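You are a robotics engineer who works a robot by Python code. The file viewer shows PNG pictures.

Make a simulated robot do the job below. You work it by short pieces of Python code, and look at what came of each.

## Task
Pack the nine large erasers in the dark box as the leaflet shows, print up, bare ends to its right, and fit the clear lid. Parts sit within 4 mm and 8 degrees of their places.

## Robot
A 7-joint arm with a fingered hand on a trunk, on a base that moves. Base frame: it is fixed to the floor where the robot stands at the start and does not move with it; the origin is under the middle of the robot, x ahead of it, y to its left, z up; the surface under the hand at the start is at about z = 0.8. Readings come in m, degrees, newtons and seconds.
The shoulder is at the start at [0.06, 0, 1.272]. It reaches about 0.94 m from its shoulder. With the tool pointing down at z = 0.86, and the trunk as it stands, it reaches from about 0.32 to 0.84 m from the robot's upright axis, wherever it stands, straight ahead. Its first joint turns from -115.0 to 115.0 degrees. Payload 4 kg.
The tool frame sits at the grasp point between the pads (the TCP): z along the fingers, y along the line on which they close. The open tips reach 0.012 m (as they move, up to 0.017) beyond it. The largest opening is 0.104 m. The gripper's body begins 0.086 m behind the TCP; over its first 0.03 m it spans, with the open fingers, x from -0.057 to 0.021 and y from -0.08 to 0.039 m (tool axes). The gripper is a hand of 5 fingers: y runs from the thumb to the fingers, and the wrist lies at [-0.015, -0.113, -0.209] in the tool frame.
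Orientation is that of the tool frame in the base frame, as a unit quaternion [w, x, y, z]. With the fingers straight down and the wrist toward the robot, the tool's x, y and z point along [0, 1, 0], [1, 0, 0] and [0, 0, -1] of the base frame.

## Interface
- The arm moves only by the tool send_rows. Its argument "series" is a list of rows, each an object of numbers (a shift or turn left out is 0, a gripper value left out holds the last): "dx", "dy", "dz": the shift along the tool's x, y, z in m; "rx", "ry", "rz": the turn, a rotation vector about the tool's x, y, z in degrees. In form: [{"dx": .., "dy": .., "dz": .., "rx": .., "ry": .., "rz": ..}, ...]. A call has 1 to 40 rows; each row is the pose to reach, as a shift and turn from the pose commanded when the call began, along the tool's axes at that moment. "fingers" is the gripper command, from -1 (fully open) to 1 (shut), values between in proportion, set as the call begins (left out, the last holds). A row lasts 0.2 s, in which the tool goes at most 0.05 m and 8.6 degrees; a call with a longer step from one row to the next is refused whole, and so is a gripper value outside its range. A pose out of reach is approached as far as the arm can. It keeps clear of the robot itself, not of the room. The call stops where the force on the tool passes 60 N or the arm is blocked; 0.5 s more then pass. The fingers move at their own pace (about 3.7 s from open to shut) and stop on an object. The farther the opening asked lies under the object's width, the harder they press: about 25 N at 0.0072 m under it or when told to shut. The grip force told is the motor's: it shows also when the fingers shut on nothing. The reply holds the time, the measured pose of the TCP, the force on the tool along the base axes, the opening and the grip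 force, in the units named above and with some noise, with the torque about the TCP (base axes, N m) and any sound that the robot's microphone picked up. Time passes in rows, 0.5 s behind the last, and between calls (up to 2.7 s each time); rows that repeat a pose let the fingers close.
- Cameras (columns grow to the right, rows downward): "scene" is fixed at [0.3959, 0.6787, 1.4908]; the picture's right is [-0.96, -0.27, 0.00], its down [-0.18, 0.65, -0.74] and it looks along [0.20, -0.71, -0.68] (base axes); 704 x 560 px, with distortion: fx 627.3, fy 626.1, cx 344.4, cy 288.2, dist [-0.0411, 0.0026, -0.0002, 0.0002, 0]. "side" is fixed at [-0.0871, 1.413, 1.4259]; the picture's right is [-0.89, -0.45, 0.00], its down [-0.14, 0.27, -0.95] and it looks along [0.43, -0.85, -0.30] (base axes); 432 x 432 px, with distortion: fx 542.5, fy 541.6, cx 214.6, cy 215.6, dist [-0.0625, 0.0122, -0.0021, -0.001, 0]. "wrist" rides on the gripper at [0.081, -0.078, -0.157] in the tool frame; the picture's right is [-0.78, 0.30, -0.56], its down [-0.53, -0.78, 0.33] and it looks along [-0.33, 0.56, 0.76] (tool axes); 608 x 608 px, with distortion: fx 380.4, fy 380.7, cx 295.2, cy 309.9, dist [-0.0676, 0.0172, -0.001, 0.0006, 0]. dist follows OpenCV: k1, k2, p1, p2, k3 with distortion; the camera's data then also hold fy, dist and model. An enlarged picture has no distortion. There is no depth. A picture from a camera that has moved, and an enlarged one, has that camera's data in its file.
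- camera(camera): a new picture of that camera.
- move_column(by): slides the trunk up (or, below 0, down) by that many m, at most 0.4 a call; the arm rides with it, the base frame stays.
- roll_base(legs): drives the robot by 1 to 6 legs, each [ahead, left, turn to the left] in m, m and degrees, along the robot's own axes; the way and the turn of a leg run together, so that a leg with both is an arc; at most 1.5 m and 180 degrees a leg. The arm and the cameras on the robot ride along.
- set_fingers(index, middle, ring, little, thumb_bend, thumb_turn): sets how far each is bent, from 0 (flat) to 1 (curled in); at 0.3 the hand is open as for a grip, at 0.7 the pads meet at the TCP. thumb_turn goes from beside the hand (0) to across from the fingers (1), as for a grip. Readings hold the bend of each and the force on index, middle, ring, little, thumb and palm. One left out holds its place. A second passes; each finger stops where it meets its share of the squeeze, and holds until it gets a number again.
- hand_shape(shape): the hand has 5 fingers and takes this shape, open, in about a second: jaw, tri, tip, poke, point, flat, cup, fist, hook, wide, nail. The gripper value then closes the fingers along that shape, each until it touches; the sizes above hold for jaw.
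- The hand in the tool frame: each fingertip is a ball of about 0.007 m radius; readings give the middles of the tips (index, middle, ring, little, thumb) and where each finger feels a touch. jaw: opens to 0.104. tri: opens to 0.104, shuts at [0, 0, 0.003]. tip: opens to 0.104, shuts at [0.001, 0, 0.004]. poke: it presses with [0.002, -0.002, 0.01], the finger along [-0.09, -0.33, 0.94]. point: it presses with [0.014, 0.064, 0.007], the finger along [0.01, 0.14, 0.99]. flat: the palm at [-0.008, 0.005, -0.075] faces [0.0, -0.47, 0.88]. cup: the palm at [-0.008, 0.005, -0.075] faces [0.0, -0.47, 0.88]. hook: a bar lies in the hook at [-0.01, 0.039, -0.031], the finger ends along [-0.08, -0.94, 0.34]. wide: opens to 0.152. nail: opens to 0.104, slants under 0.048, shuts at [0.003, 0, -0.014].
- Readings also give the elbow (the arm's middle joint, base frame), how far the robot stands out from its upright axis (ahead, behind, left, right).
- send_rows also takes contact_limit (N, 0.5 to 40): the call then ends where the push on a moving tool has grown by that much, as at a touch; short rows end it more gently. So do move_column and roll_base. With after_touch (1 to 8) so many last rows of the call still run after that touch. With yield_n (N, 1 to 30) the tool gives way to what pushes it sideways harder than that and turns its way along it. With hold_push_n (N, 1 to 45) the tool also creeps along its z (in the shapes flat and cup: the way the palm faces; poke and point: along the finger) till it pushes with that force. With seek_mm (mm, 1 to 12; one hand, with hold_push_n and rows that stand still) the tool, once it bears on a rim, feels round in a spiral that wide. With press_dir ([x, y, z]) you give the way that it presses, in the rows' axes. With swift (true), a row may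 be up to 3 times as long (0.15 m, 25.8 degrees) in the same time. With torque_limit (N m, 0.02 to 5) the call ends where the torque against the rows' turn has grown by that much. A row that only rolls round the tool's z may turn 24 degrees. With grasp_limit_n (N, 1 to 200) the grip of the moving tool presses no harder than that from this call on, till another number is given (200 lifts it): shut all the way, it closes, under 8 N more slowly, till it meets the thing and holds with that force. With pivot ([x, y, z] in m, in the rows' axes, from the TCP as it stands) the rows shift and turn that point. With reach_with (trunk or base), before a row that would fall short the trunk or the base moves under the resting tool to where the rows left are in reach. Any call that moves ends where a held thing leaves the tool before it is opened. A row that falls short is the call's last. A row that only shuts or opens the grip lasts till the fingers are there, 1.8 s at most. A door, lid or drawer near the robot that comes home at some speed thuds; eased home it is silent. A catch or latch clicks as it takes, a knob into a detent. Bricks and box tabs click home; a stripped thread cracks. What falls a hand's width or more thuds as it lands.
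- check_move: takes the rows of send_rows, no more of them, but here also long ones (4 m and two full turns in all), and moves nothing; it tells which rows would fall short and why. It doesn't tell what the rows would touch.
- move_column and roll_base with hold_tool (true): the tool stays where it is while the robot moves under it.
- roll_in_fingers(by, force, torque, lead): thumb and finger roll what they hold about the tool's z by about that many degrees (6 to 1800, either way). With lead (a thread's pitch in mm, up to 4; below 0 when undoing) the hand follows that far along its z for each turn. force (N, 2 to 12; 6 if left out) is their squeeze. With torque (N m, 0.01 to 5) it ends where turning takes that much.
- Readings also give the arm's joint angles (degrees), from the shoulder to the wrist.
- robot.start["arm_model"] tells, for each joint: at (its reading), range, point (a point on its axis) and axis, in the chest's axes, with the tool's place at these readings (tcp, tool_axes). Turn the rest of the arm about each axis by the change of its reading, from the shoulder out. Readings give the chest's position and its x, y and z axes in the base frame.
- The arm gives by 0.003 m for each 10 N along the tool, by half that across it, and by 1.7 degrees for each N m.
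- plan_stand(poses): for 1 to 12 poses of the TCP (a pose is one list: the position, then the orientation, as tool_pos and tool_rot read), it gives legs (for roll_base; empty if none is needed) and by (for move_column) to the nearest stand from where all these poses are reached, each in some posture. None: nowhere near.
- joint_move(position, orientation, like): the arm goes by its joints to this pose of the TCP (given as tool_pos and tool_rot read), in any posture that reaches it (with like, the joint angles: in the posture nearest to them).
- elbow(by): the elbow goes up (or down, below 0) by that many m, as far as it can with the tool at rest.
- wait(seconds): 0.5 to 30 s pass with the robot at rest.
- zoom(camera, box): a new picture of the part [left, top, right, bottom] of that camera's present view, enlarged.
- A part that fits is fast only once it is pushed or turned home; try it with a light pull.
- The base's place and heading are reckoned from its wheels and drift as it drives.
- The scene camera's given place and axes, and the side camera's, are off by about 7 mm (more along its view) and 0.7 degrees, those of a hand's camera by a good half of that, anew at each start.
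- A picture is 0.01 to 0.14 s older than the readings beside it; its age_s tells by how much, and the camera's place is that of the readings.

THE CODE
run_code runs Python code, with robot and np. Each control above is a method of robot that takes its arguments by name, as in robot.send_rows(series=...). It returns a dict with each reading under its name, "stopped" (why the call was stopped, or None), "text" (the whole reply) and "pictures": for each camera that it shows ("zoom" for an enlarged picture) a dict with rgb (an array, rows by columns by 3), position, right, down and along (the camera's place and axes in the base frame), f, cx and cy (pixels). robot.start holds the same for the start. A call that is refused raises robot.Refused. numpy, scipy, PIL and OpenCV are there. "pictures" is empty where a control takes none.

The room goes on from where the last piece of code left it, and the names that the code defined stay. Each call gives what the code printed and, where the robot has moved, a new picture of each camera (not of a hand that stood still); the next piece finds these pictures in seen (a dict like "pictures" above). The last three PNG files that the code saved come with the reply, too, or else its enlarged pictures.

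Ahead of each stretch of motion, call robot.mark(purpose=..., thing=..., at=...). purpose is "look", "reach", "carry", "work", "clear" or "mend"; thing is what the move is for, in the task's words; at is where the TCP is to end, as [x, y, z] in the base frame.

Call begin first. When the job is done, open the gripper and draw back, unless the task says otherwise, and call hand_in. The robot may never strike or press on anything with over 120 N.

Request:
begin()

```text
The code runs in /workdir/runs/start0.
t: 0.0
tool_pos: [0.4728, -0.0786, 1.1048]
tool_rot: [0.0, 0.707, 0.707, 0.0]
wrist_force: [0.1, 0.6, -0.1]
wrist_torque: [0.01, -0.02, -0.01]
gripper_width: 0.1037
grasp_force: 0.0
shape: jaw
bend: [0.3, 0.3, 0.3, 0.3, 0.3, 0.97]
finger forces: [0.1, 0.0, 0.0, 0.0, 0.0, 0.0]
fingertips: [[0.0065, 0.0576, 0.0032], [-0.0111, 0.059, 0.0039], [-0.028, 0.059, -0.0001], [-0.0436, 0.0568, -0.0189], [-0.0003, -0.0587, 0.0018]]
joint angles: [27.1, 19.5, 10.6, 126.2, -83.4, -7.4, 67.4]
elbow: [0.1623, -0.0537, 1.6021]
trunk travel left (down, up): [-0.852, 0.138]
robot x, y, heading: [0.0002, 0.0011, 0.2]
stands out: [0.55, 0.276, 0.276, 0.276]
chest position: [0.0018, -0.0002, 1.2722]
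chest axes: [[1.0, 0.0, -0.001], [0.0, 1.0, -0.0003], [0.001, 0.0003, 1.0]]
at 0 s; pictures: scene, wrist, side
```

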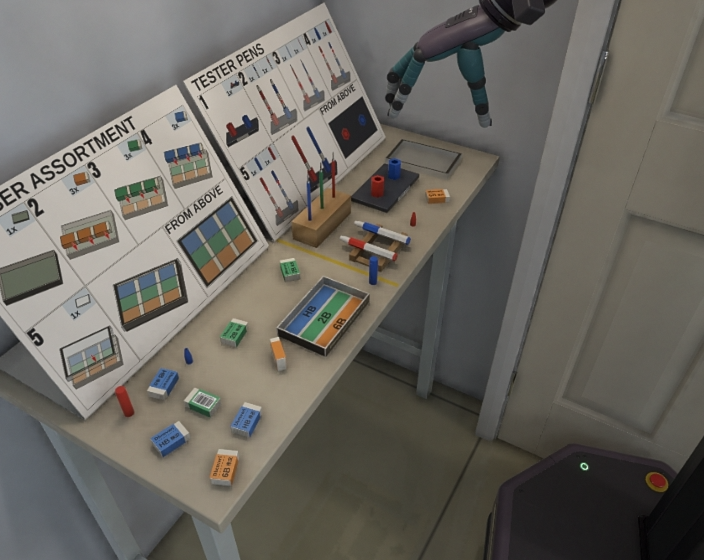

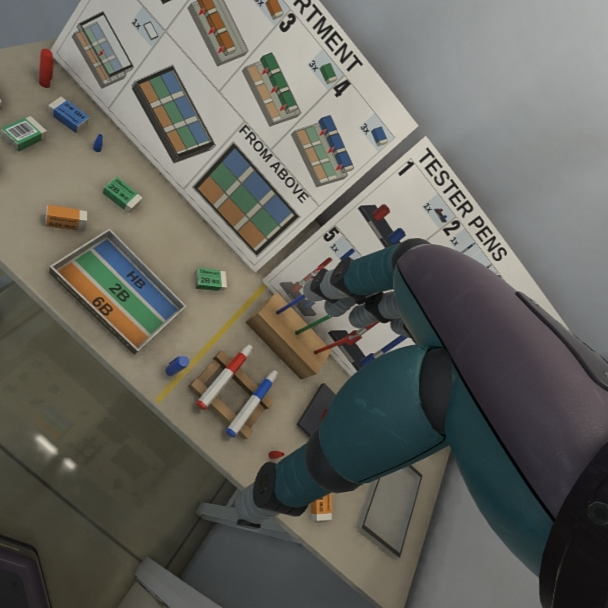

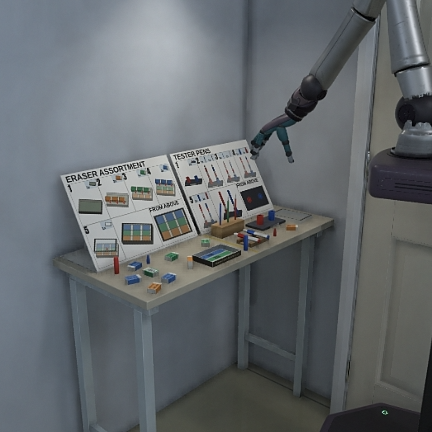

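```python
import numpy as np, cv2
from PIL import Image
print(robot.start.keys())
for k,v in robot.start.items():
    if k not in('pictures','text'): print(k,v)
for k,p in robot.start['pictures'].items():
    print(k,{a:b for a,b in p.items() if a!='rgb'})
r=robot.zoom(camera='scene',box=[0,80,280,360])
print(r['text'])
p=r['pictures']['zoom'];print({a:b for a,b in p.items() if a!='rgb'},p['rgb'].shape)
Image.fromarray(p['rgb']).save('a.png')
r=robot.zoom(camera='scene',box=[100,280,320,500]);Image.fromarray(r['pictures']['zoom']['rgb']).save('b.png')
r=robot.zoom(camera='scene',box=[260,120,480,360]);Image.fromarray(r['pictures']['zoom']['rgb']).save('c.png')
```

```text
dict_keys(['stopped', 'text', 't', 'tool_pos', 'tool_rot', 'wrist_force', 'wrist_torque', 'gripper_width', 'grasp_force', 'shape', 'bend', 'finger forces', 'fingertips', 'joint angles', 'elbow', 'trunk travel left (down, up)', 'robot x, y, heading', 'stands out', 'chest position', 'chest axes', 'pictures', 'arm_model'])
stopped None
t 0.0
tool_pos [0.4728, -0.0786, 1.1048]
tool_rot [0.0, 0.707, 0.707, 0.0]
wrist_force [0.1, 0.6, -0.1]
wrist_torque [0.01, -0.02, -0.01]
gripper_width 0.1037
grasp_force 0.0
shape jaw
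bend [0.3, 0.3, 0.3, 0.3, 0.3, 0.97]
finger forces [0.1, 0.0, 0.0, 0.0, 0.0, 0.0]
fingertips [[0.0065, 0.0576, 0.0032], [-0.0111, 0.059, 0.0039], [-0.028, 0.059, -0.0001], [-0.0436, 0.0568, -0.0189], [-0.0003, -0.0587, 0.0018]]
joint angles [27.1, 19.5, 10.6, 126.2, -83.4, -7.4, 67.4]
elbow [0.1623, -0.0537, 1.6021]
trunk travel left (down, up) [-0.852, 0.138]
robot x, y, heading [0.0002, 0.0011, 0.2]
stands out [0.55, 0.276, 0.276, 0.276]
chest position [0.0018, -0.0002, 1.2722]
chest axes [[1.0, 0.0, -0.001], [0.0, 1.0, -0.0003], [0.001, 0.0003, 1.0]]
arm_model {'at': [27.12, 19.49, 10.61, 126.19, -83.36, -7.36, 67.42], 'range': [[-112.0, 112.0], [-18.0, 155.0], [-147.0, 147.0], [2.0, 152.0], [-164.0, 164.0], [-115.0, 115.0], [-172.0, 172.0]], 'point': [[0.0588, -0.0003, -0.0998], [0.0587, -0.0003, 0.0002], [0.0898, -0.0163, 0.0992], [0.1623, -0.0537, 0.3302], [0.2249, -0.067, 0.2383], [0.3578, -0.0952, 0.0429], [0.4, -0.0952, -0.0129]], 'axis': [[0.001, 0.0003, -1.0], [0.4559, 0.89, 0.0007], [0.296, -0.1524, 0.9429], [0.2935, 0.9539, 0.062], [0.5587, -0.1185, -0.8208], [-0.7365, 0.384, -0.5568], [0.603, -0.0002, -0.7977]], 'slides': [False, False, False, False, False, False, False], 'tcp': [0.4716, -0.0802, -0.1661], 'tool_axes': [[0.0002, 1.0, -0.0001], [1.0, -0.0002, 0.0015], [0.0015, -0.0001, -1.0]]}
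scene {'position': array([0.3959, 0.6787, 1.4908]), 'right': array([-0.963 , -0.2696,  0.    ]), 'down': array([-0.1823,  0.6512, -0.7367]), 'along': array([ 0.1986, -0.7094, -0.6762]), 'f': 627.3, 'cx': 344.4, 'cy': 288.2, 'fy': 626.1, 'dist': array([-0.0411,  0.0026, -0.0002,  0.0002,  0.    ]), 'model': 'radial', 'age_s': 0.039}
wrist {'position': array([0.3968, 0.0027, 1.2626]), 'right': array([ 0.2949, -0.7762,  0.5573]), 'down': array([-0.7775, -0.534 , -0.3321]), 'along': array([ 0.5554, -0.3353, -0.761 ]), 'f': 380.4, 'cx': 295.2, 'cy': 309.9, 'fy': 380.7, 'dist': array([-0.0676,  0.0172, -0.001 ,  0.0006,  0.    ]), 'model': 'radial', 'age_s': 0.053}
side {'position': array([-0.0871,  1.413 ,  1.4259]), 'right': array([-0.8914, -0.4532,  0.    ]), 'down': array([-0.1376,  0.2707, -0.9528]), 'along': array([ 0.4318, -0.8493, -0.3037]), 'f': 542.5, 'cx': 214.6, 'cy': 215.6, 'fy': 541.6, 'dist': array([-0.0625,  0.0122, -0.0021, -0.001 ,  0.    ]), 'model': 'radial', 'age_s': 0.052}
1.98 times; it has an f, cx and cy of its own
{'position': array([0.3959, 0.6787, 1.4908]), 'right': array([-0.963 , -0.2696,  0.    ]), 'down': array([-0.1823,  0.6512, -0.7367]), 'along': array([ 0.1986, -0.7094, -0.6762]), 'f': 1239.0, 'cx': 731.7, 'cy': 419.0, 'age_s': 0.039} (563, 704, 3)
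at 0 s; pictures: a.png, b.png, c.png
```

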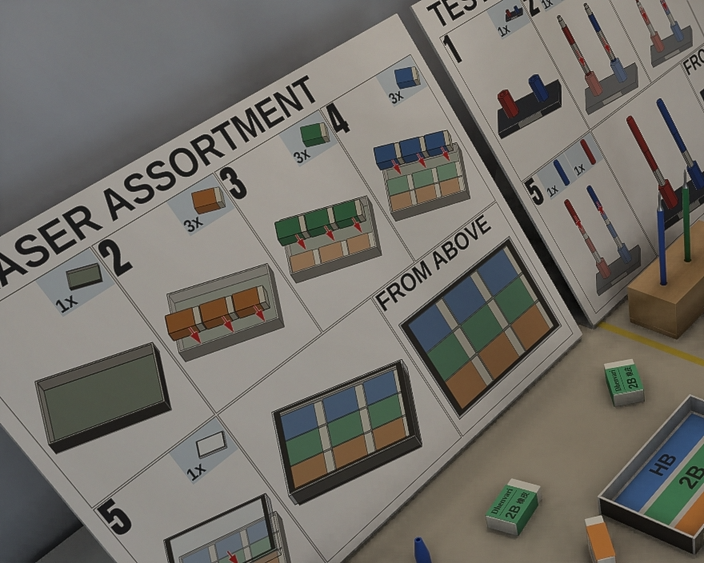

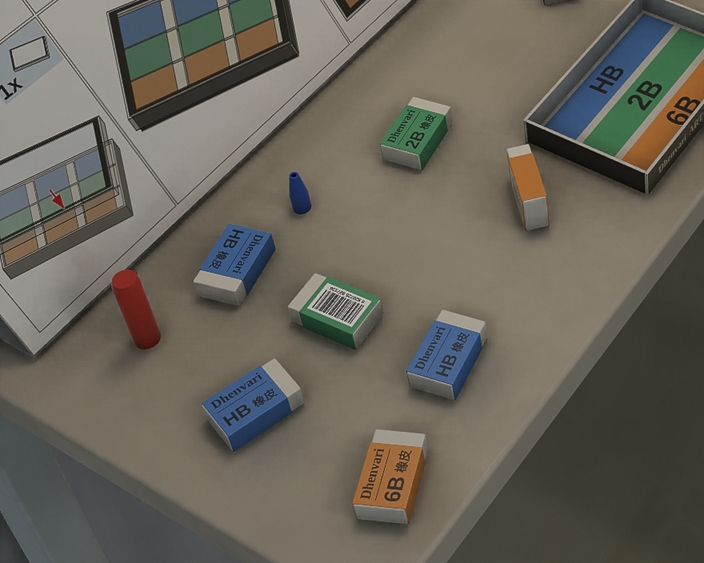

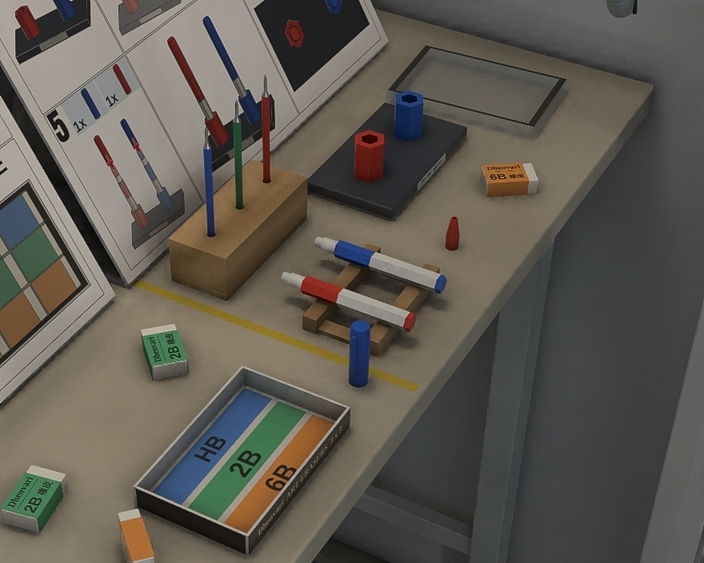

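```python
Z={}
def zoom(cam,box,name=None,save=True):
    p=robot.zoom(camera=cam,box=[int(b) for b in box])['pictures']['zoom']
    if name:
        Z[name]=p
        if save: Image.fromarray(p['rgb']).save(name+'.png')
    return p
zoom('scene',[265,265,383,360],'box_s')
zoom('wrist',[40,215,195,370],'box_w')
zoom('scene',[370,115,488,210],'lid_s')
for k in Z: print(k,{a:b for a,b in Z[k].items() if a!='rgb'},Z[k]['rgb'].shape)
```

```text
box_s {'position': array([0.3959, 0.6787, 1.4908]), 'right': array([-0.963 , -0.2696,  0.    ]), 'down': array([-0.1823,  0.6512, -0.7367]), 'along': array([ 0.1986, -0.7094, -0.6762]), 'f': 3709.2, 'cx': 472.6, 'cy': 137.3, 'age_s': 0.039} (563, 704, 3)
box_w {'position': array([0.3968, 0.0027, 1.2626]), 'right': array([ 0.2949, -0.7762,  0.5573]), 'down': array([-0.7775, -0.534 , -0.3321]), 'along': array([ 0.5554, -0.3353, -0.761 ]), 'f': 1417.8, 'cx': 983.3, 'cy': 370.4, 'age_s': 0.053} (608, 608, 3)
lid_s {'position': array([0.3959, 0.6787, 1.4908]), 'right': array([-0.963 , -0.2696,  0.    ]), 'down': array([-0.1823,  0.6512, -0.7367]), 'along': array([ 0.1986, -0.7094, -0.6762]), 'f': 3679.9, 'cx': -146.6, 'cy': 1023.0, 'age_s': 0.039} (563, 704, 3)
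at 0 s; pictures: box_s.png, box_w.png, lid_s.png
```

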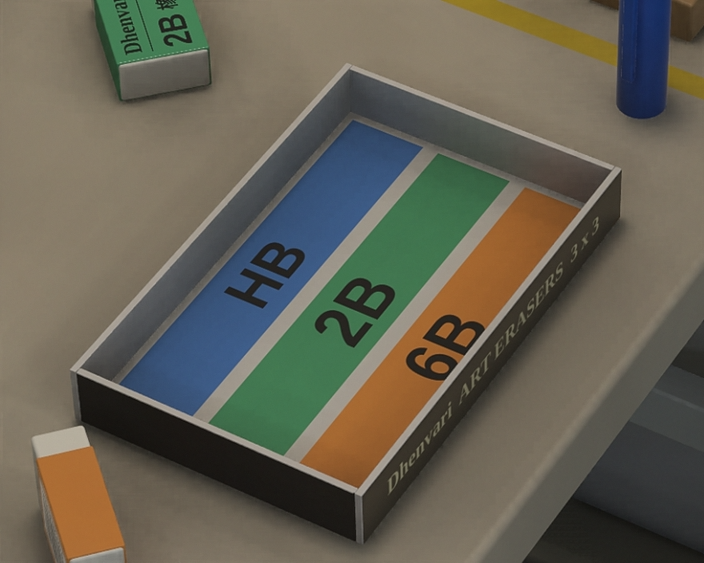

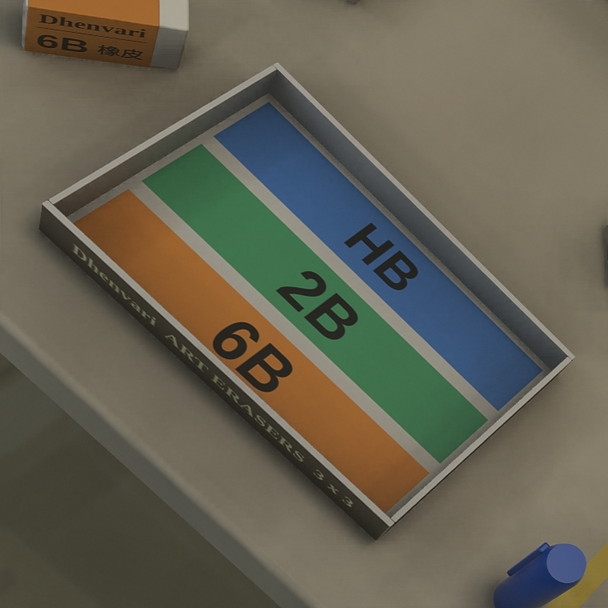

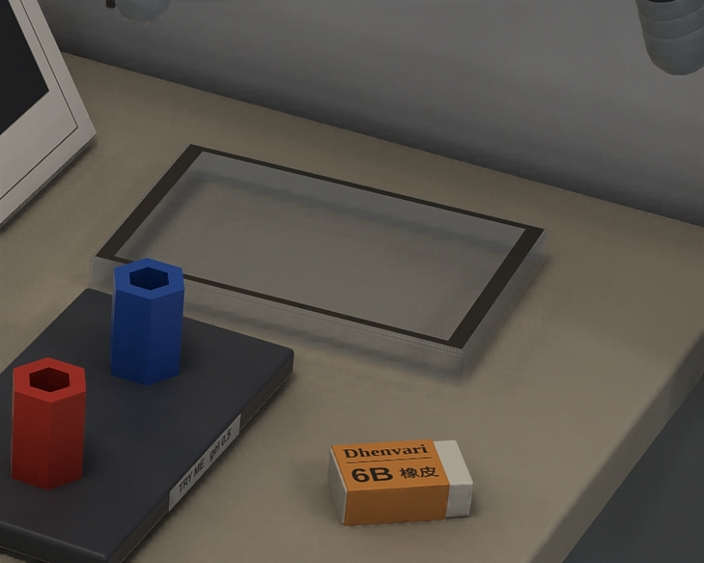

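```python
np.set_printoptions(precision=4,suppress=True,linewidth=150)
def ray(p,uv):
    u,v=uv
    x=(u-p['cx'])/p['f']; y=(v-p['cy'])/p.get('fy',p['f'])
    if p.get('dist') is not None:
        x,y=cv2.undistortPoints(np.array([[[x,y]]],float),np.eye(3),np.array(p['dist'],float))[0,0]
    d=np.array(p['along'])+x*np.array(p['right'])+y*np.array(p['down'])
    return np.array(p['position'],float),d/np.linalg.norm(d)
def onz(p,uv,z):
    o,d=ray(p,uv); return o+d*(z-o[2])/d[2]
def tri(*obs):
    A=np.zeros((3,3));b=np.zeros(3);R=[]
    for p,uv in obs:
        o,d=ray(p,uv);M=np.eye(3)-np.outer(d,d);A+=M;b+=M@o;R.append((M,o))
    X=np.linalg.solve(A,b)
    return X,max(np.linalg.norm(M@(X-o)) for M,o in R)
def proj(p,X):
    X=np.atleast_2d(X)-np.array(p['position'])
    x=X@np.array(p['right']);y=X@np.array(p['down']);z=X@np.array(p['along'])
    x=x/z;y=y/z
    if p.get('dist') is not None:
        k1,k2,p1,p2,k3=p['dist'];r2=x*x+y*y;k=1+k1*r2+k2*r2*r2+k3*r2**3
        x,y=x*k+2*p1*x*y+p2*(r2+2*x*x),y*k+p1*(r2+2*y*y)+2*p2*x*y
    return np.stack([p['cx']+p['f']*x,p['cy']+p.get('fy',p['f'])*y],1)
bs=dict(BR=(348,65),FR=(621,169),FL=(360,491),BL=(71,370),FLb=(361,543))
bw=dict(BR=(575,357),FR=(390,526),FL=(43,203),BL=(277,64),FLb=(40,228))
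B={}
for k in bs:
    B[k],e=tri((Z['box_s'],bs[k]),(Z['box_w'],bw[k]));print(k,B[k],e)
print(tri((Z['box_s'],(620,216)),(Z['box_w'],(378,540))))
for a,b in(('BR','FR'),('FR','FL'),('FL','BL'),('BL','BR')):print(a,b,np.linalg.norm(B[a]-B[b]))
zoom('scene',[135,355,253,450],'e1_s')
zoom('scene',[160,400,278,495],'e2_s')
zoom('wrist',[0,80,160,240],'e1_w')
```

```text
BR [ 0.6336 -0.0501  0.8129] 0.002466463636709982
FR [ 0.5501 -0.0276  0.8151] 0.002671012580627719
FL [0.5839 0.1019 0.816 ] 0.0021643601783655386
BL [0.6672 0.0801 0.8131] 0.002021952699813448
FLb [0.5842 0.1021 0.7973] 0.001972110691339459
(array([ 0.5501, -0.0279,  0.7976]), np.float64(0.002534680399781482))
BR FR 0.08643101749315377
FR FL 0.1338294130696504
FL BL 0.08609522018102161
BL BR 0.1344310129150668
at 0 s; pictures: e1_s.png, e2_s.png, e1_w.png
```

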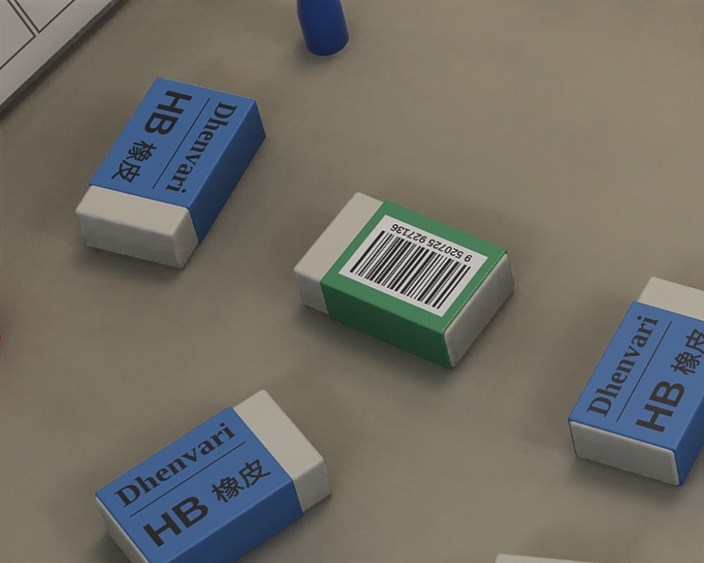

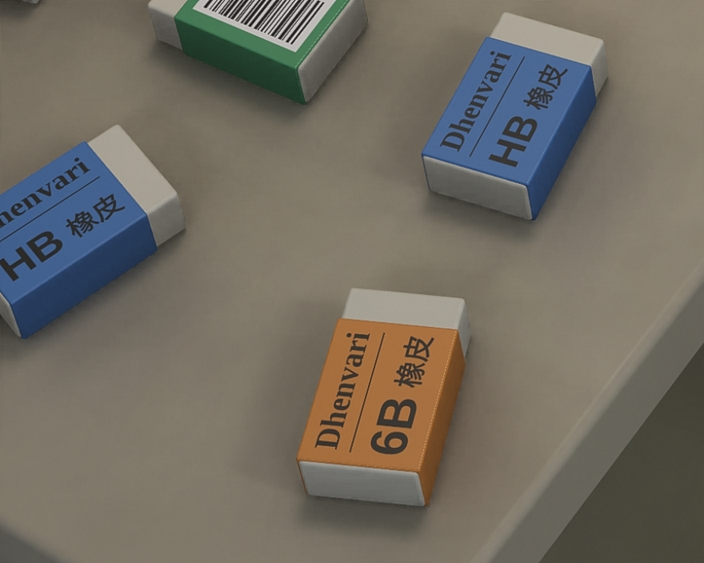

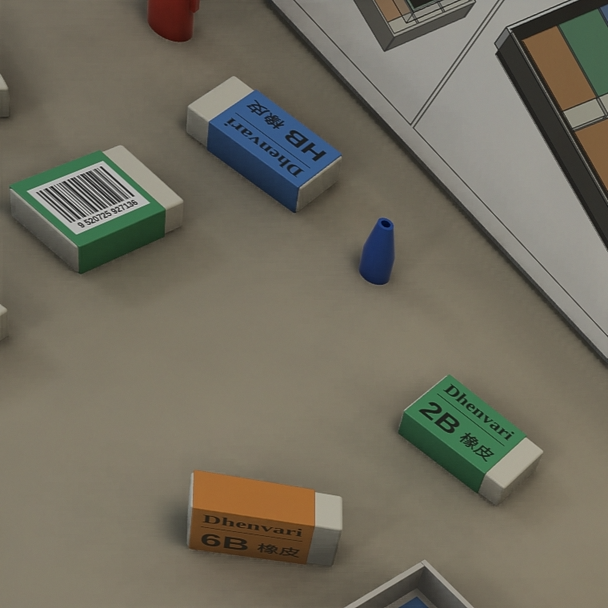

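```python
s=Z['e1_s'];w=Z['e1_w']
pts={'g_top1':((509,251),(79,246)),'g_top2':((445,335),(10,186)),'g_top3':((294,269),(121,145)),'g_top4':((359,192),(183,201)),'g_b1':((515,287),(80,272)),
'b1':((158,78),(343,156)),'b2':((256,99),(299,187)),'b3':((175,236),(187,107)),'b4':((77,210),(234,77)),'b2b':((266,138),(297,211))}
P={}
for k,(a,b) in pts.items():
    P[k],e=tri((s,a),(w,b));print(k,P[k],e)
zoom('scene',[375,20,505,135],'hand_s')
zoom('side',[235,100,315,180],'hand_side')
zoom('wrist',[220,220,440,540],'hand_w')
```

```text
g_top1 [0.6978 0.2208 0.8096] 0.000598892704978421
g_top2 [0.7024 0.2461 0.8092] 0.0004104873218643191
g_top3 [0.7435 0.2382 0.8085] 0.0008317030844607623
g_top4 [0.7389 0.2137 0.8084] 0.0008329025558837584
g_b1 [0.6981 0.2209 0.7961] 0.0006106180563916643
b1 [0.8015 0.1944 0.8073] 0.0009226638055851849
b2 [0.7749 0.1949 0.8087] 0.0008774190990001133
b3 [0.7749 0.2366 0.808 ] 0.0005755975613053378
b4 [0.8003 0.236  0.8079] 0.0008121344497817016
b2b [0.7755 0.195  0.7947] 0.00021761576377231487
at 0 s; pictures: hand_s.png, hand_side.png, hand_w.png
```

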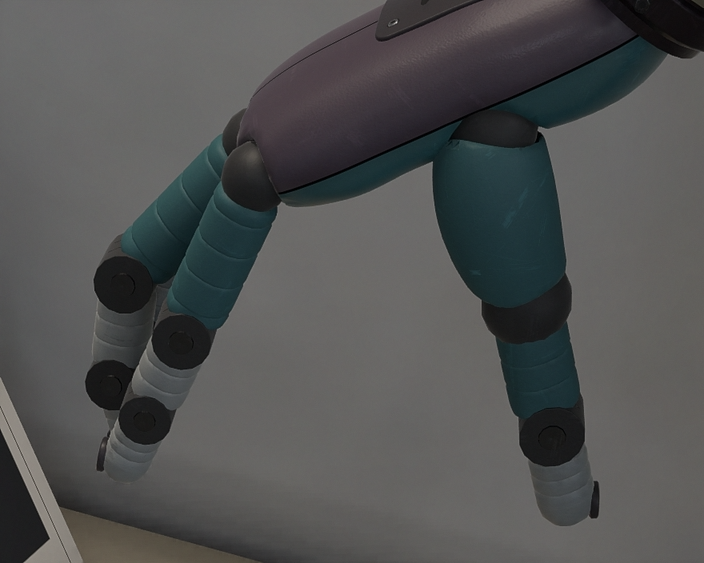

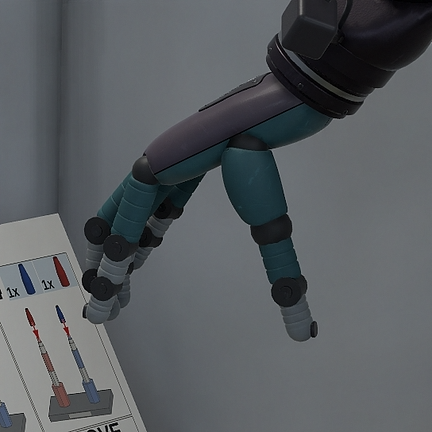

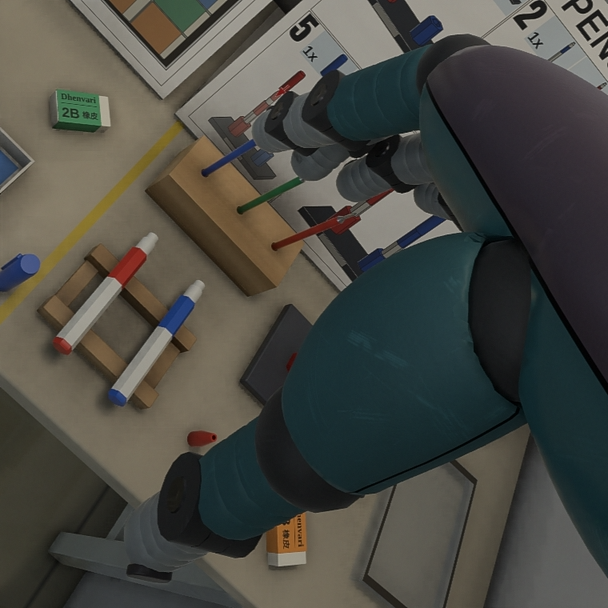

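```python
for i in range(3):
    r=robot.camera(camera='wrist');print(r.keys(),r['text']);p=r['pictures']['wrist'];print(p['position'],p['right'],p['along'])
zoom('scene',[200,300,318,395],'e3_s')
zoom('scene',[235,225,353,320],'e4_s')
zoom('wrist',[295,440,445,590],'lid_w')
print([a for a in dir(robot) if not a.startswith('_')])
```

```text
dict_keys(['stopped', 'text', 'taken', 'pictures']) taken
[0.3968 0.0027 1.2626] [ 0.2949 -0.7762  0.5573] [ 0.5554 -0.3353 -0.761 ]
dict_keys(['stopped', 'text', 'taken', 'pictures']) taken
[0.3968 0.0027 1.2626] [ 0.2949 -0.7762  0.5573] [ 0.5554 -0.3353 -0.761 ]
dict_keys(['stopped', 'text', 'taken', 'pictures']) taken
[0.3968 0.0027 1.2626] [ 0.2949 -0.7762  0.5573] [ 0.5554 -0.3353 -0.761 ]
['Refused', 'start']
at 0 s; pictures: e3_s.png, e4_s.png, lid_w.png
```

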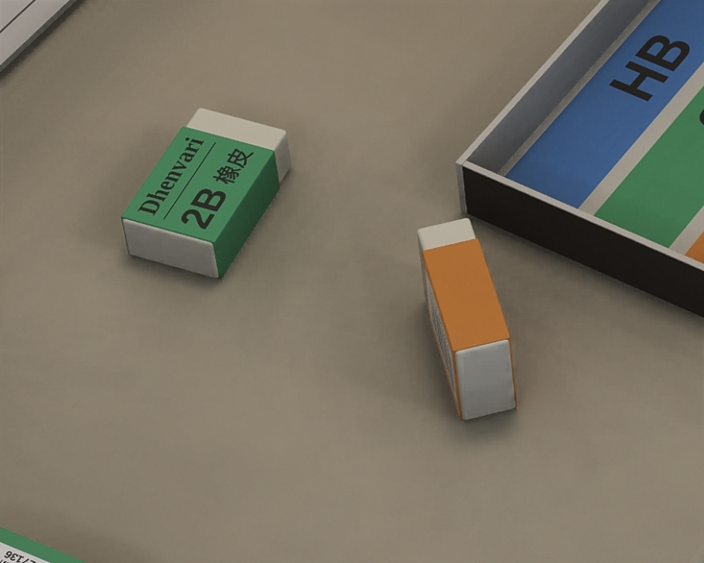

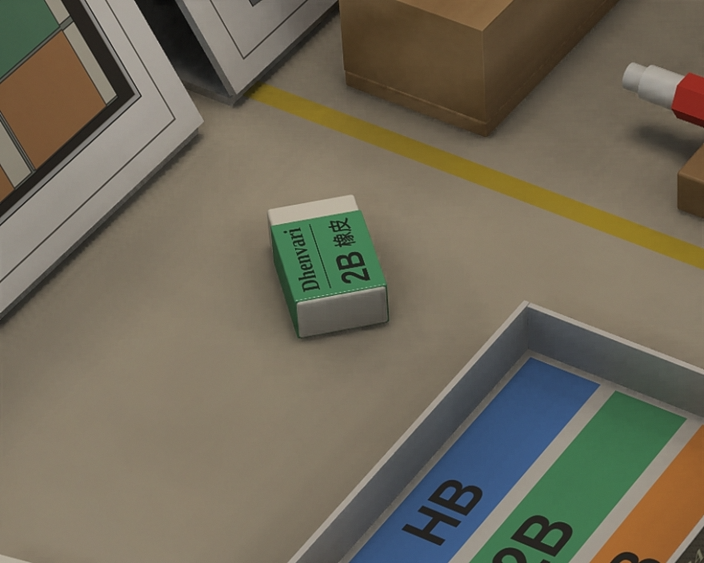

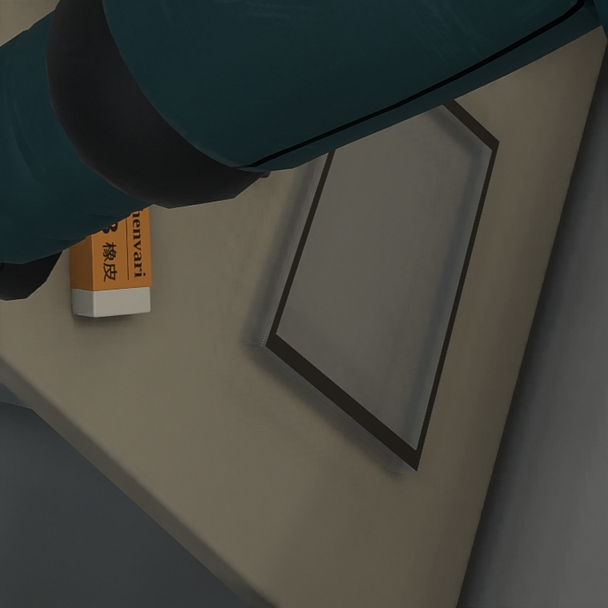

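```python
from scipy.optimize import least_squares
from scipy.spatial.transform import Rotation as Rot, Slerp
def adj(p,d):
    q=dict(p);R=Rot.from_rotvec(d[3:]).as_matrix()
    q['position']=np.array(p['position'])+d[:3]
    for k in('right','down','along'):q[k]=R@np.array(p[k])
    return q
# (class, scene img, uv, wrist img, uv) class: height class
obs=[('rim','box_s',bs[k],'box_w',bw[k]) for k in('BR','FR','FL','BL')]
obs+=[('t','box_s',(361,543),'box_w',(40,228)),('t','box_s',(620,216),'box_w',(378,540))]
obs+=[('e','e1_s',pts[k][0],'e1_w',pts[k][1]) for k in('g_top1','g_top2','b1','b2')]
obs+=[('e','e1_s',(385,201),'e1_w',(164,209)),('e','e1_s',(320,282),'e1_w',(102,151)),('e','e1_s',(89,185),'e1_w',(252,90)),('e','e1_s',(190,210),'e1_w',(208,122))]
obs+=[('e','e3_s',(122,216),'e1_w',(448,375)),('e','e3_s',(214,243),'e1_w',(403,411)),('e','e3_s',(184,127),'e1_w',(527,437)),('e','e3_s',(275,152),'e1_w',(484,474))]
obs+=[('e','lid_s',(447,484),'lid_w',(92,290)),('e','lid_s',(434,440),'lid_w',(152,287))]
obs+=[('l','lid_s',(462,349),'lid_w',(265,346)),('l','lid_s',(545,229),'lid_w',(419,471)),('l','lid_s',(191,144),'lid_w',(499,144))]
def res(x):
    ds,dw=x[:6],x[6:12];h=dict(zip(['t','rim','e','l'],x[12:16]));r=[]
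    for i,(c,a,ua,b,ub) in enumerate(obs):
        X=np.r_[x[16+2*i:18+2*i],h[c]]
        r+=list((proj(adj(Z[a],ds),X)[0]-ua)/1.5)+list((proj(adj(Z[b],dw),X)[0]-ub)/1.5)
    r+=list(ds[:3]/0.005)+list(ds[3:]/np.radians(.45))+list(dw[:3]/0.0028)+list(dw[3:]/np.radians(.3))
    return np.array(r)
x0=np.r_[np.zeros(12),.796,.814,.809,.808,np.concatenate([tri((Z[a],ua),(Z[b],ub))[0][:2] for c,a,ua,b,ub in obs])]
sol=least_squares(res,x0,x_scale=1e-3)
x=sol.x;print(x[:3],np.degrees(x[3:6]),x[6:9],np.degrees(x[9:12]),x[12:16],np.sqrt(np.mean(sol.fun**2)))
C=np.linalg.inv(sol.jac.T@sol.jac);print(np.sqrt(np.diag(C))[:20])
for i,o in enumerate(obs):print(o[0],o[1],x[16+2*i:18+2*i],sol.fun[4*i:4*i+4].round(1))
DS=x[:6].copy();DW0=x[6:12].copy();ZT=x[12]
S=lambda n:adj(Z[n],DS)
# sleeve top corners: closed-end-left(Dhenvari side), closed-end-right, bare-right, bare-left
er={'O1':('e2_s',[(298,459),(420,472),(458,330),(338,319)],.013),
'B3':('e2_s',[(422,154),(528,186),(592,64),(487,38)],.013),
'B2':('e1_s',[(96,495),(155,570),(292,479),(232,407)],.013),
'B1':('e1_s',[(256,99),(158,78),(89,185),(190,210)],.013),
'G3':('e1_s',[(445,335),(509,251),(385,201),(320,282)],.013),
'G1':('e3_s',[(122,216),(214,243),(275,152),(184,127)],.013),
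'O2':('e3_s',[(454,350),(510,338),(477,238),(423,251)],.026),
'G2':('e4_s',[(296,302),(386,286),(359,210),(272,225)],.013),
'O3':('lid_s',[(333,444),(345,489),(447,484),(434,440)],.013)}
E={}
for k,(im,uv,h) in er.items():
    c=np.array([onz(S(im),u,ZT+h) for u in uv]);a=(c[2]+c[3]-c[0]-c[1])/2;L=np.linalg.norm(a);a/=L
    cen=(c[0]+c[1])/2+a*0.021
    E[k]=(cen,np.degrees(np.arctan2(a[1],a[0])))
    print(k,cen,round(E[k][1],1),'L',round(L,4),'W',np.linalg.norm(c[0]-c[1]).round(4),np.linalg.norm(c[2]-c[3]).round(4))
print('lid',[onz(S('lid_s'),u,x[15]) for u in[(462,349),(545,229),(191,144),(94,256)]])
s0=adj(robot.start['pictures']['scene'],DS)
for n,u in dict(leafL=(85,418),leafM=(269,246),leafR=(388,165),tFL=(220,528),tFR=(499,156),redcap=(127,413),bluetip=(188,361),bluecap=(373,281),redtip=(413,224),blockFL=(316,247),blockBL=(293,237),blockFR=(350,213)).items():print(n,onz(s0,u,ZT))
w0=adj(robot.start['pictures']['wrist'],DW0)
print('leaf top',tri((s0,(177,85)),(w0,(417,126))),tri((s0,(183,81)),(w0,(426,136))))
print('refill',tri((s0,(307,173)),(w0,(312,293))))
```

```text
[ 0.0005  0.0001 -0.0002] [ 0.1006 -0.1399 -0.4744] [-0.0002 -0.      0.0001] [-0.1714 -0.178   0.2317] [0.797  0.815  0.8106 0.8104] 0.49082306297222933
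[0.0034 0.0049 0.0038 0.0027 0.003  0.004  0.0026 0.0028 0.0026 0.0028 0.0038 0.004  0.005  0.0049 0.005  0.0056 0.0036 0.0035 0.0032 0.0033]
rim box_s [ 0.6314 -0.0496] [-0.2 -0.9 -0.8  0.1]
rim box_s [ 0.5489 -0.028 ] [ 0.1 -0.4 -0.2 -0.2]
rim box_s [0.5832 0.1012] [0.3 1.7 1.3 0.1]
rim box_s [0.6654 0.0799] [ 0.4 -0.4 -0.1 -0.8]
t box_s [0.5833 0.1016] [ 0.3  0.2  0.3 -0.3]
t box_s [ 0.549  -0.0285] [-0.3 -0.3 -0.3  0.3]
e e1_s [0.6964 0.22  ] [-0.6 -0.2 -0.5  0.9]
e e1_s [0.701  0.2454] [-0.5 -0.8 -0.9  0.4]
e e1_s [0.7987 0.1938] [ 0.2 -0.6 -0.4 -0.6]
e e1_s [0.7729 0.1941] [-0.3  0.4  0.1  0.7]
e e1_s [0.7298 0.2143] [ 0.2  0.4  0.4 -0.2]
e e1_s [0.7345 0.2392] [-0.1 -0.7 -0.6 -0.1]
e e1_s [0.7986 0.2282] [ 0.4  0.9  1.1 -0.4]
e e1_s [0.7728 0.2282] [-0.  -0.4 -0.4 -0.1]
e e3_s [0.7418 0.1159] [0.1 0.8 0.7 0.1]
e e3_s [0.7162 0.1183] [-0.1  0.3  0.3  0.2]
e e3_s [0.7392 0.0824] [ 0.1 -0.3 -0.2 -0.3]
e e3_s [0.7133 0.0848] [-0.1 -0.  -0.1  0.1]
e lid_s [ 0.4728 -0.333 ] [ 0.8  0.5  0.5 -0.7]
e lid_s [ 0.4814 -0.3578] [-0.5 -0.3 -0.3  0.5]
l lid_s [ 0.4802 -0.415 ] [-0.1  0.2  0.1  0.1]
l lid_s [ 0.4633 -0.5019] [-0.6 -0.5 -0.6  0.5]
l lid_s [ 0.5964 -0.528 ] [ 0.4  0.4  0.4 -0.4]
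O1 [0.6511 0.313  0.81  ] -80.7 L 0.0335 W 0.0258 0.0261
B3 [0.651  0.2389 0.81  ] -93.3 L 0.0338 W 0.0259 0.0257
B2 [0.7348 0.2932 0.81  ] -122.5 L 0.0338 W 0.0253 0.0253
B1 [0.7861 0.2147 0.81  ] 89.9 L 0.0341 W 0.0258 0.0263
G3 [0.7193 0.2288 0.81  ] -10.1 L 0.0343 W 0.026 0.0257
G1 [0.7276 0.0955 0.81  ] -95.0 L 0.0333 W 0.026 0.0261
O2 [0.6476 0.1245 0.823 ] -57.2 L 0.0336 W 0.0136 0.0135
G2 [ 0.6942 -0.0625  0.81  ] -59.1 L 0.0342 W 0.0255 0.0252
O3 [ 0.489  -0.3421  0.81  ] -160.6 L 0.0335 W 0.026 0.0255
lid [array([ 0.4801, -0.4153,  0.8104]), array([ 0.4629, -0.5015,  0.8104]), array([ 0.5967, -0.5285,  0.8104]), array([ 0.6142, -0.4422,  0.8104])]
leafL [0.8649 0.2911 0.797 ]
leafM [ 0.7529 -0.1204  0.797 ]
leafR [ 0.6071 -0.4382  0.797 ]
tFL [0.6272 0.3863 0.797 ]
tFR [ 0.3866 -0.5354  0.797 ]
redcap [0.8141 0.2685 0.797 ]
bluetip [0.7744 0.1618 0.797 ]
bluecap [ 0.5544 -0.0777  0.797 ]
redtip [ 0.5194 -0.2497  0.797 ]
blockFL [ 0.6719 -0.1391  0.797 ]
blockBL [ 0.7202 -0.1558  0.797 ]
blockFR [ 0.6401 -0.253   0.797 ]
leaf top (array([ 0.8941, -0.1522,  1.0659]), np.float64(0.00041044478911269233)) (array([ 0.8926, -0.1697,  1.0655]), np.float64(7.682508294286907e-05))
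refill (array([ 0.6861, -0.1613,  0.928 ]), np.float64(0.005501035585107169))
at 0 s; pictures: none, as the robot has not moved
```

```python
R0=np.array([[0,1,0],[1,0,0],[0,0,-1.]]).T
def Rt(psi,tilt=0,pitch=0):
    # tilt>0: hand body leans to the tool's +x (camera) side
    return Rot.from_euler('z',psi,degrees=True).as_matrix()@R0@Rot.from_euler('y',-tilt,degrees=True).as_matrix()@Rot.from_euler('x',pitch,degrees=True).as_matrix()
def quat(R):
    q=Rot.from_matrix(R).as_quat();return [float(q[3]),float(q[0]),float(q[1]),float(q[2])]
def unq(q):return Rot.from_quat([q[1],q[2],q[3],q[0]]).as_matrix()
print(-Rt(0,45)[:,2])
poses={'O1':([.651,.313,.81],Rt(9)),'O3':([.489,-.342,.81],Rt(-70)),'O2p':([.648,.125,.81],Rt(-57,-40)),'O2q':([.581,.033,.81],Rt(-104.7,50)),
'B1':([.786,.215,.81],Rt(90)),'B1q':([.635,.02,.82],Rt(-104.7)),'lid':([.538,-.472,.81],Rt(-101)),'B2':([.735,.293,.81],Rt(-32)),'G3a':([.72,.229,.81],Rt(-10,-40)),'G3b':([.72,.229,.81],Rt(-10,50)),'box':([.57,-.01,.82],Rt(-15))}
print(robot.plan_stand(poses=[list(p)+quat(R) for p,R in poses.values()])['text'])
for sh in([0,0],[.12,0],[.15,0.0],[.15,.05]):
    print(sh,{k:round(float(np.linalg.norm(np.array(p)+R@[-.015,-.113,-.209]-[.06+sh[0],sh[1],1.272])),3) for k,(p,R) in poses.items()})
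zoom('side',[270,60,342,132],'cam_side')
zoom('scene',[440,0,580,80],'cam_s')
zoom('side',[216,0,432,216],'arm_side')
```

```text
[-0.      0.7071  0.7071]
legs: [[0.225, 0.075, 0.0]]
by: -0.1
[0, 0] {'O1': 0.612, 'O3': 0.513, 'O2p': 0.529, 'O2q': 0.771, 'B1': 0.79, 'B1q': 0.651, 'lid': 0.654, 'B2': 0.711, 'G3a': 0.618, 'G3b': 0.767, 'box': 0.465}
[0.12, 0] {'O1': 0.523, 'O3': 0.433, 'O2p': 0.444, 'O2q': 0.665, 'B1': 0.678, 'B1q': 0.545, 'lid': 0.57, 'B2': 0.619, 'G3a': 0.52, 'G3b': 0.681, 'box': 0.368}
[0.15, 0.0] {'O1': 0.503, 'O3': 0.416, 'O2p': 0.426, 'O2q': 0.639, 'B1': 0.651, 'B1q': 0.519, 'lid': 0.552, 'B2': 0.598, 'G3a': 0.497, 'G3b': 0.662, 'box': 0.347}
[0.15, 0.05] {'O1': 0.477, 'O3': 0.447, 'O2p': 0.412, 'O2q': 0.633, 'B1': 0.645, 'B1q': 0.509, 'lid': 0.585, 'B2': 0.571, 'G3a': 0.489, 'G3b': 0.633, 'box': 0.349}
at 0 s; pictures: scene, wrist, side, cam_side.png, cam_s.png, arm_side.png
```

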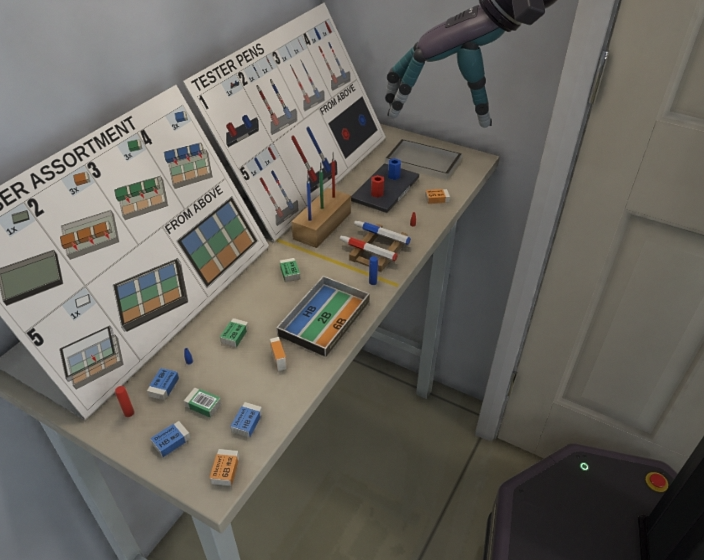

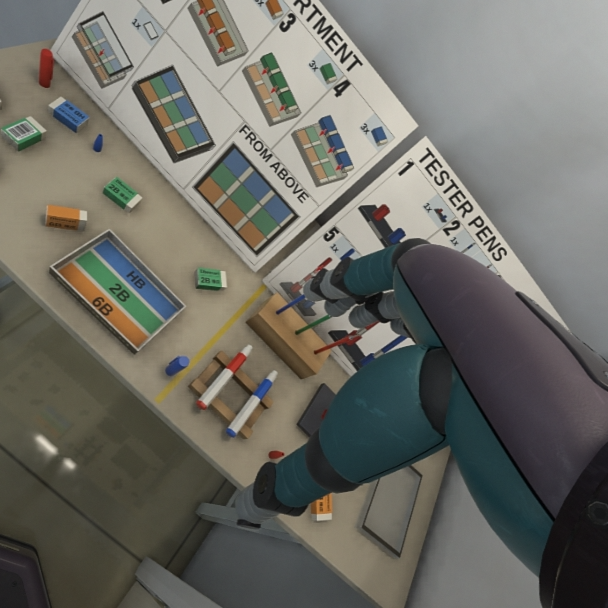

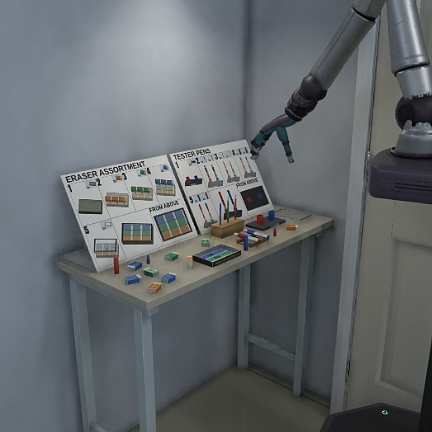

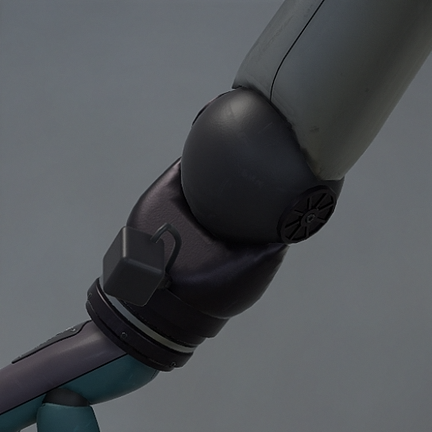

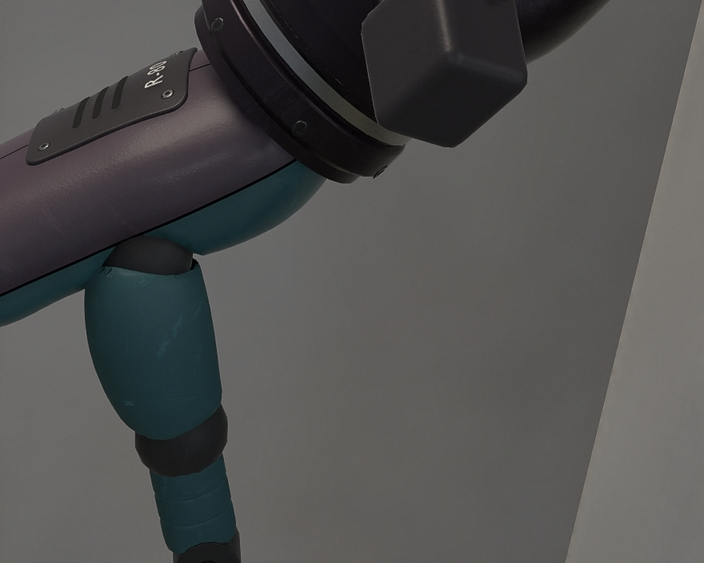

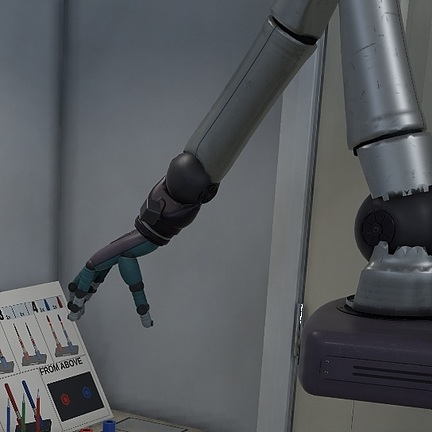

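```python
AM=robot.start['arm_model'];AT=np.array(AM['at']);APT=np.array(AM['point']);AAX=np.array(AM['axis']);AAX/=np.linalg.norm(AAX,axis=1)[:,None];RNG=np.array(AM['range'])
def fk(q,full=False):
    R=np.eye(3);t=np.zeros(3);pts=[]
    for i in range(7):
        pts.append(R@APT[i]+t)
        Ri=Rot.from_rotvec(AAX[i]*np.radians(q[i]-AT[i])).as_matrix()
        t=t+R@(APT[i]-Ri@APT[i]);R=R@Ri
    out=(R@np.array(AM['tcp'])+t,R@np.array(AM['tool_axes']).T)
    return out+(np.array(pts),) if full else out
def ik(p,R,chest,q0=AT):
    def f(q):
        a,b=fk(q);return np.r_[(a+chest-p)*1000,np.degrees(Rot.from_matrix(b@R.T).as_rotvec())*5,q[2]*0.01]
    s=least_squares(f,np.clip(q0,RNG[:,0]+1,RNG[:,1]-1),bounds=(RNG[:,0],RNG[:,1]))
    return s.x,np.linalg.norm(s.fun[:6])
for ch in([.18,.04,1.272],):
    for k,(p,R) in poses.items():
        q,e=ik(np.array(p),R,np.array(ch));print(k,q.round(0),round(e,2))
```

```text
O1 [-39.  75.  -0.  97.  36. -30.  -8.] 0.0
O3 [ 55.  74.  -0. 105.  16. -36.  -1.] 0.0
O2p [-24.  86.   0. 111.  34. -66.  66.] 0.0
O2q [ -7.  92.  -0.  59. -19.  87. 106.] 0.0
B1 [  -6.   86.    0.   55. -126.  -48.   56.] 0.0
B1q [-13.  74.  -0.  92. -49.  45. 162.] 0.0
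lid [ 52.  80.  -0.  73. -90.  27. 132.] 0.0
B2 [-38.  80.  -0.  75. -75.  36. 137.] 0.0
G3a [-11.  84.   0.  96. -20. -52.  55.] 0.0
G3b [-42.  93.  -0.  55. -67.  68.  83.] 0.0
box [  9.  76.  -0. 124.   4. -57.   2.] 0.0
at 0 s; pictures: none, as the robot has not moved
```

```python
robot.mark(purpose='reach',thing='orange eraser on its side',at=[.653,-.039,1.105])
r=robot.roll_base(legs=[[0.18,0.04,0]]);print(r['text'])
r=robot.hand_shape(shape='tip');print(r['text'])
LAST=r
zoom('scene',[240,10,400,140],'hand_s2')
zoom('side',[185,105,265,185],'hand_side2')
zoom('wrist',[220,220,520,540],'hand_w2')
```

```text
t: 2.0
tool_pos: [0.6572, -0.0407, 1.1046]
tool_rot: [-0.001, 0.708, 0.706, -0.002]
wrist_force: [0.2, -0.8, 0.2]
wrist_torque: [-0.01, -0.02, -0.01]
gripper_width: 0.1037
grasp_force: 0.1
shape: jaw
bend: [0.3, 0.3, 0.3, 0.3, 0.3, 0.97]
finger forces: [0.1, 0.1, 0.1, 0.0, 0.1, 0.0]
fingertips: [[0.0065, 0.0576, 0.0032], [-0.0111, 0.059, 0.0039], [-0.028, 0.059, -0.0001], [-0.0436, 0.0568, -0.0189], [-0.0003, -0.0587, 0.0018]]
joint angles: [27.2, 19.6, 10.8, 126.1, -84.3, -7.2, 68.4]
elbow: [0.3472, -0.0151, 1.6025]
trunk travel left (down, up): [-0.852, 0.138]
robot x, y, heading: [0.1829, 0.0379, 0.2]
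stands out: [0.551, 0.276, 0.276, 0.276]
chest position: [0.1847, 0.0398, 1.2733]
chest axes: [[1.0, -0.0025, -0.0013], [0.0025, 1.0, -0.0003], [0.0013, 0.0003, 1.0]]
t: 2.9
tool_pos: [0.6569, -0.0408, 1.1051]
tool_rot: [0.0, 0.709, 0.705, -0.002]
wrist_force: [-0.4, -0.5, -0.5]
wrist_torque: [0.0, 0.01, 0.05]
gripper_width: 0.1033
grasp_force: 0.0
shape: tip
bend: [0.31, 0.9, 0.92, 0.92, 0.3, 0.97]
finger forces: [0.0, 0.0, 0.0, 0.0, 0.0, 0.0]
fingertips: [[0.0013, 0.0578, 0.0033], [-0.0095, -0.0041, -0.0422], [-0.0252, -0.0085, -0.0502], [-0.0368, -0.0089, -0.0549], [-0.0003, -0.0587, 0.0018]]
joint angles: [27.2, 19.5, 10.8, 126.2, -84.2, -7.2, 68.3]
elbow: [0.3483, -0.014, 1.6032]
trunk travel left (down, up): [-0.852, 0.138]
robot x, y, heading: [0.1831, 0.038, 0.2]
stands out: [0.541, 0.276, 0.276, 0.276]
chest position: [0.1845, 0.0397, 1.2733]
chest axes: [[1.0, -0.0025, -0.001], [0.0025, 1.0, -0.0003], [0.001, 0.0003, 1.0]]
at 3 s; pictures: scene, wrist, side, hand_s2.png, hand_side2.png, hand_w2.png
```

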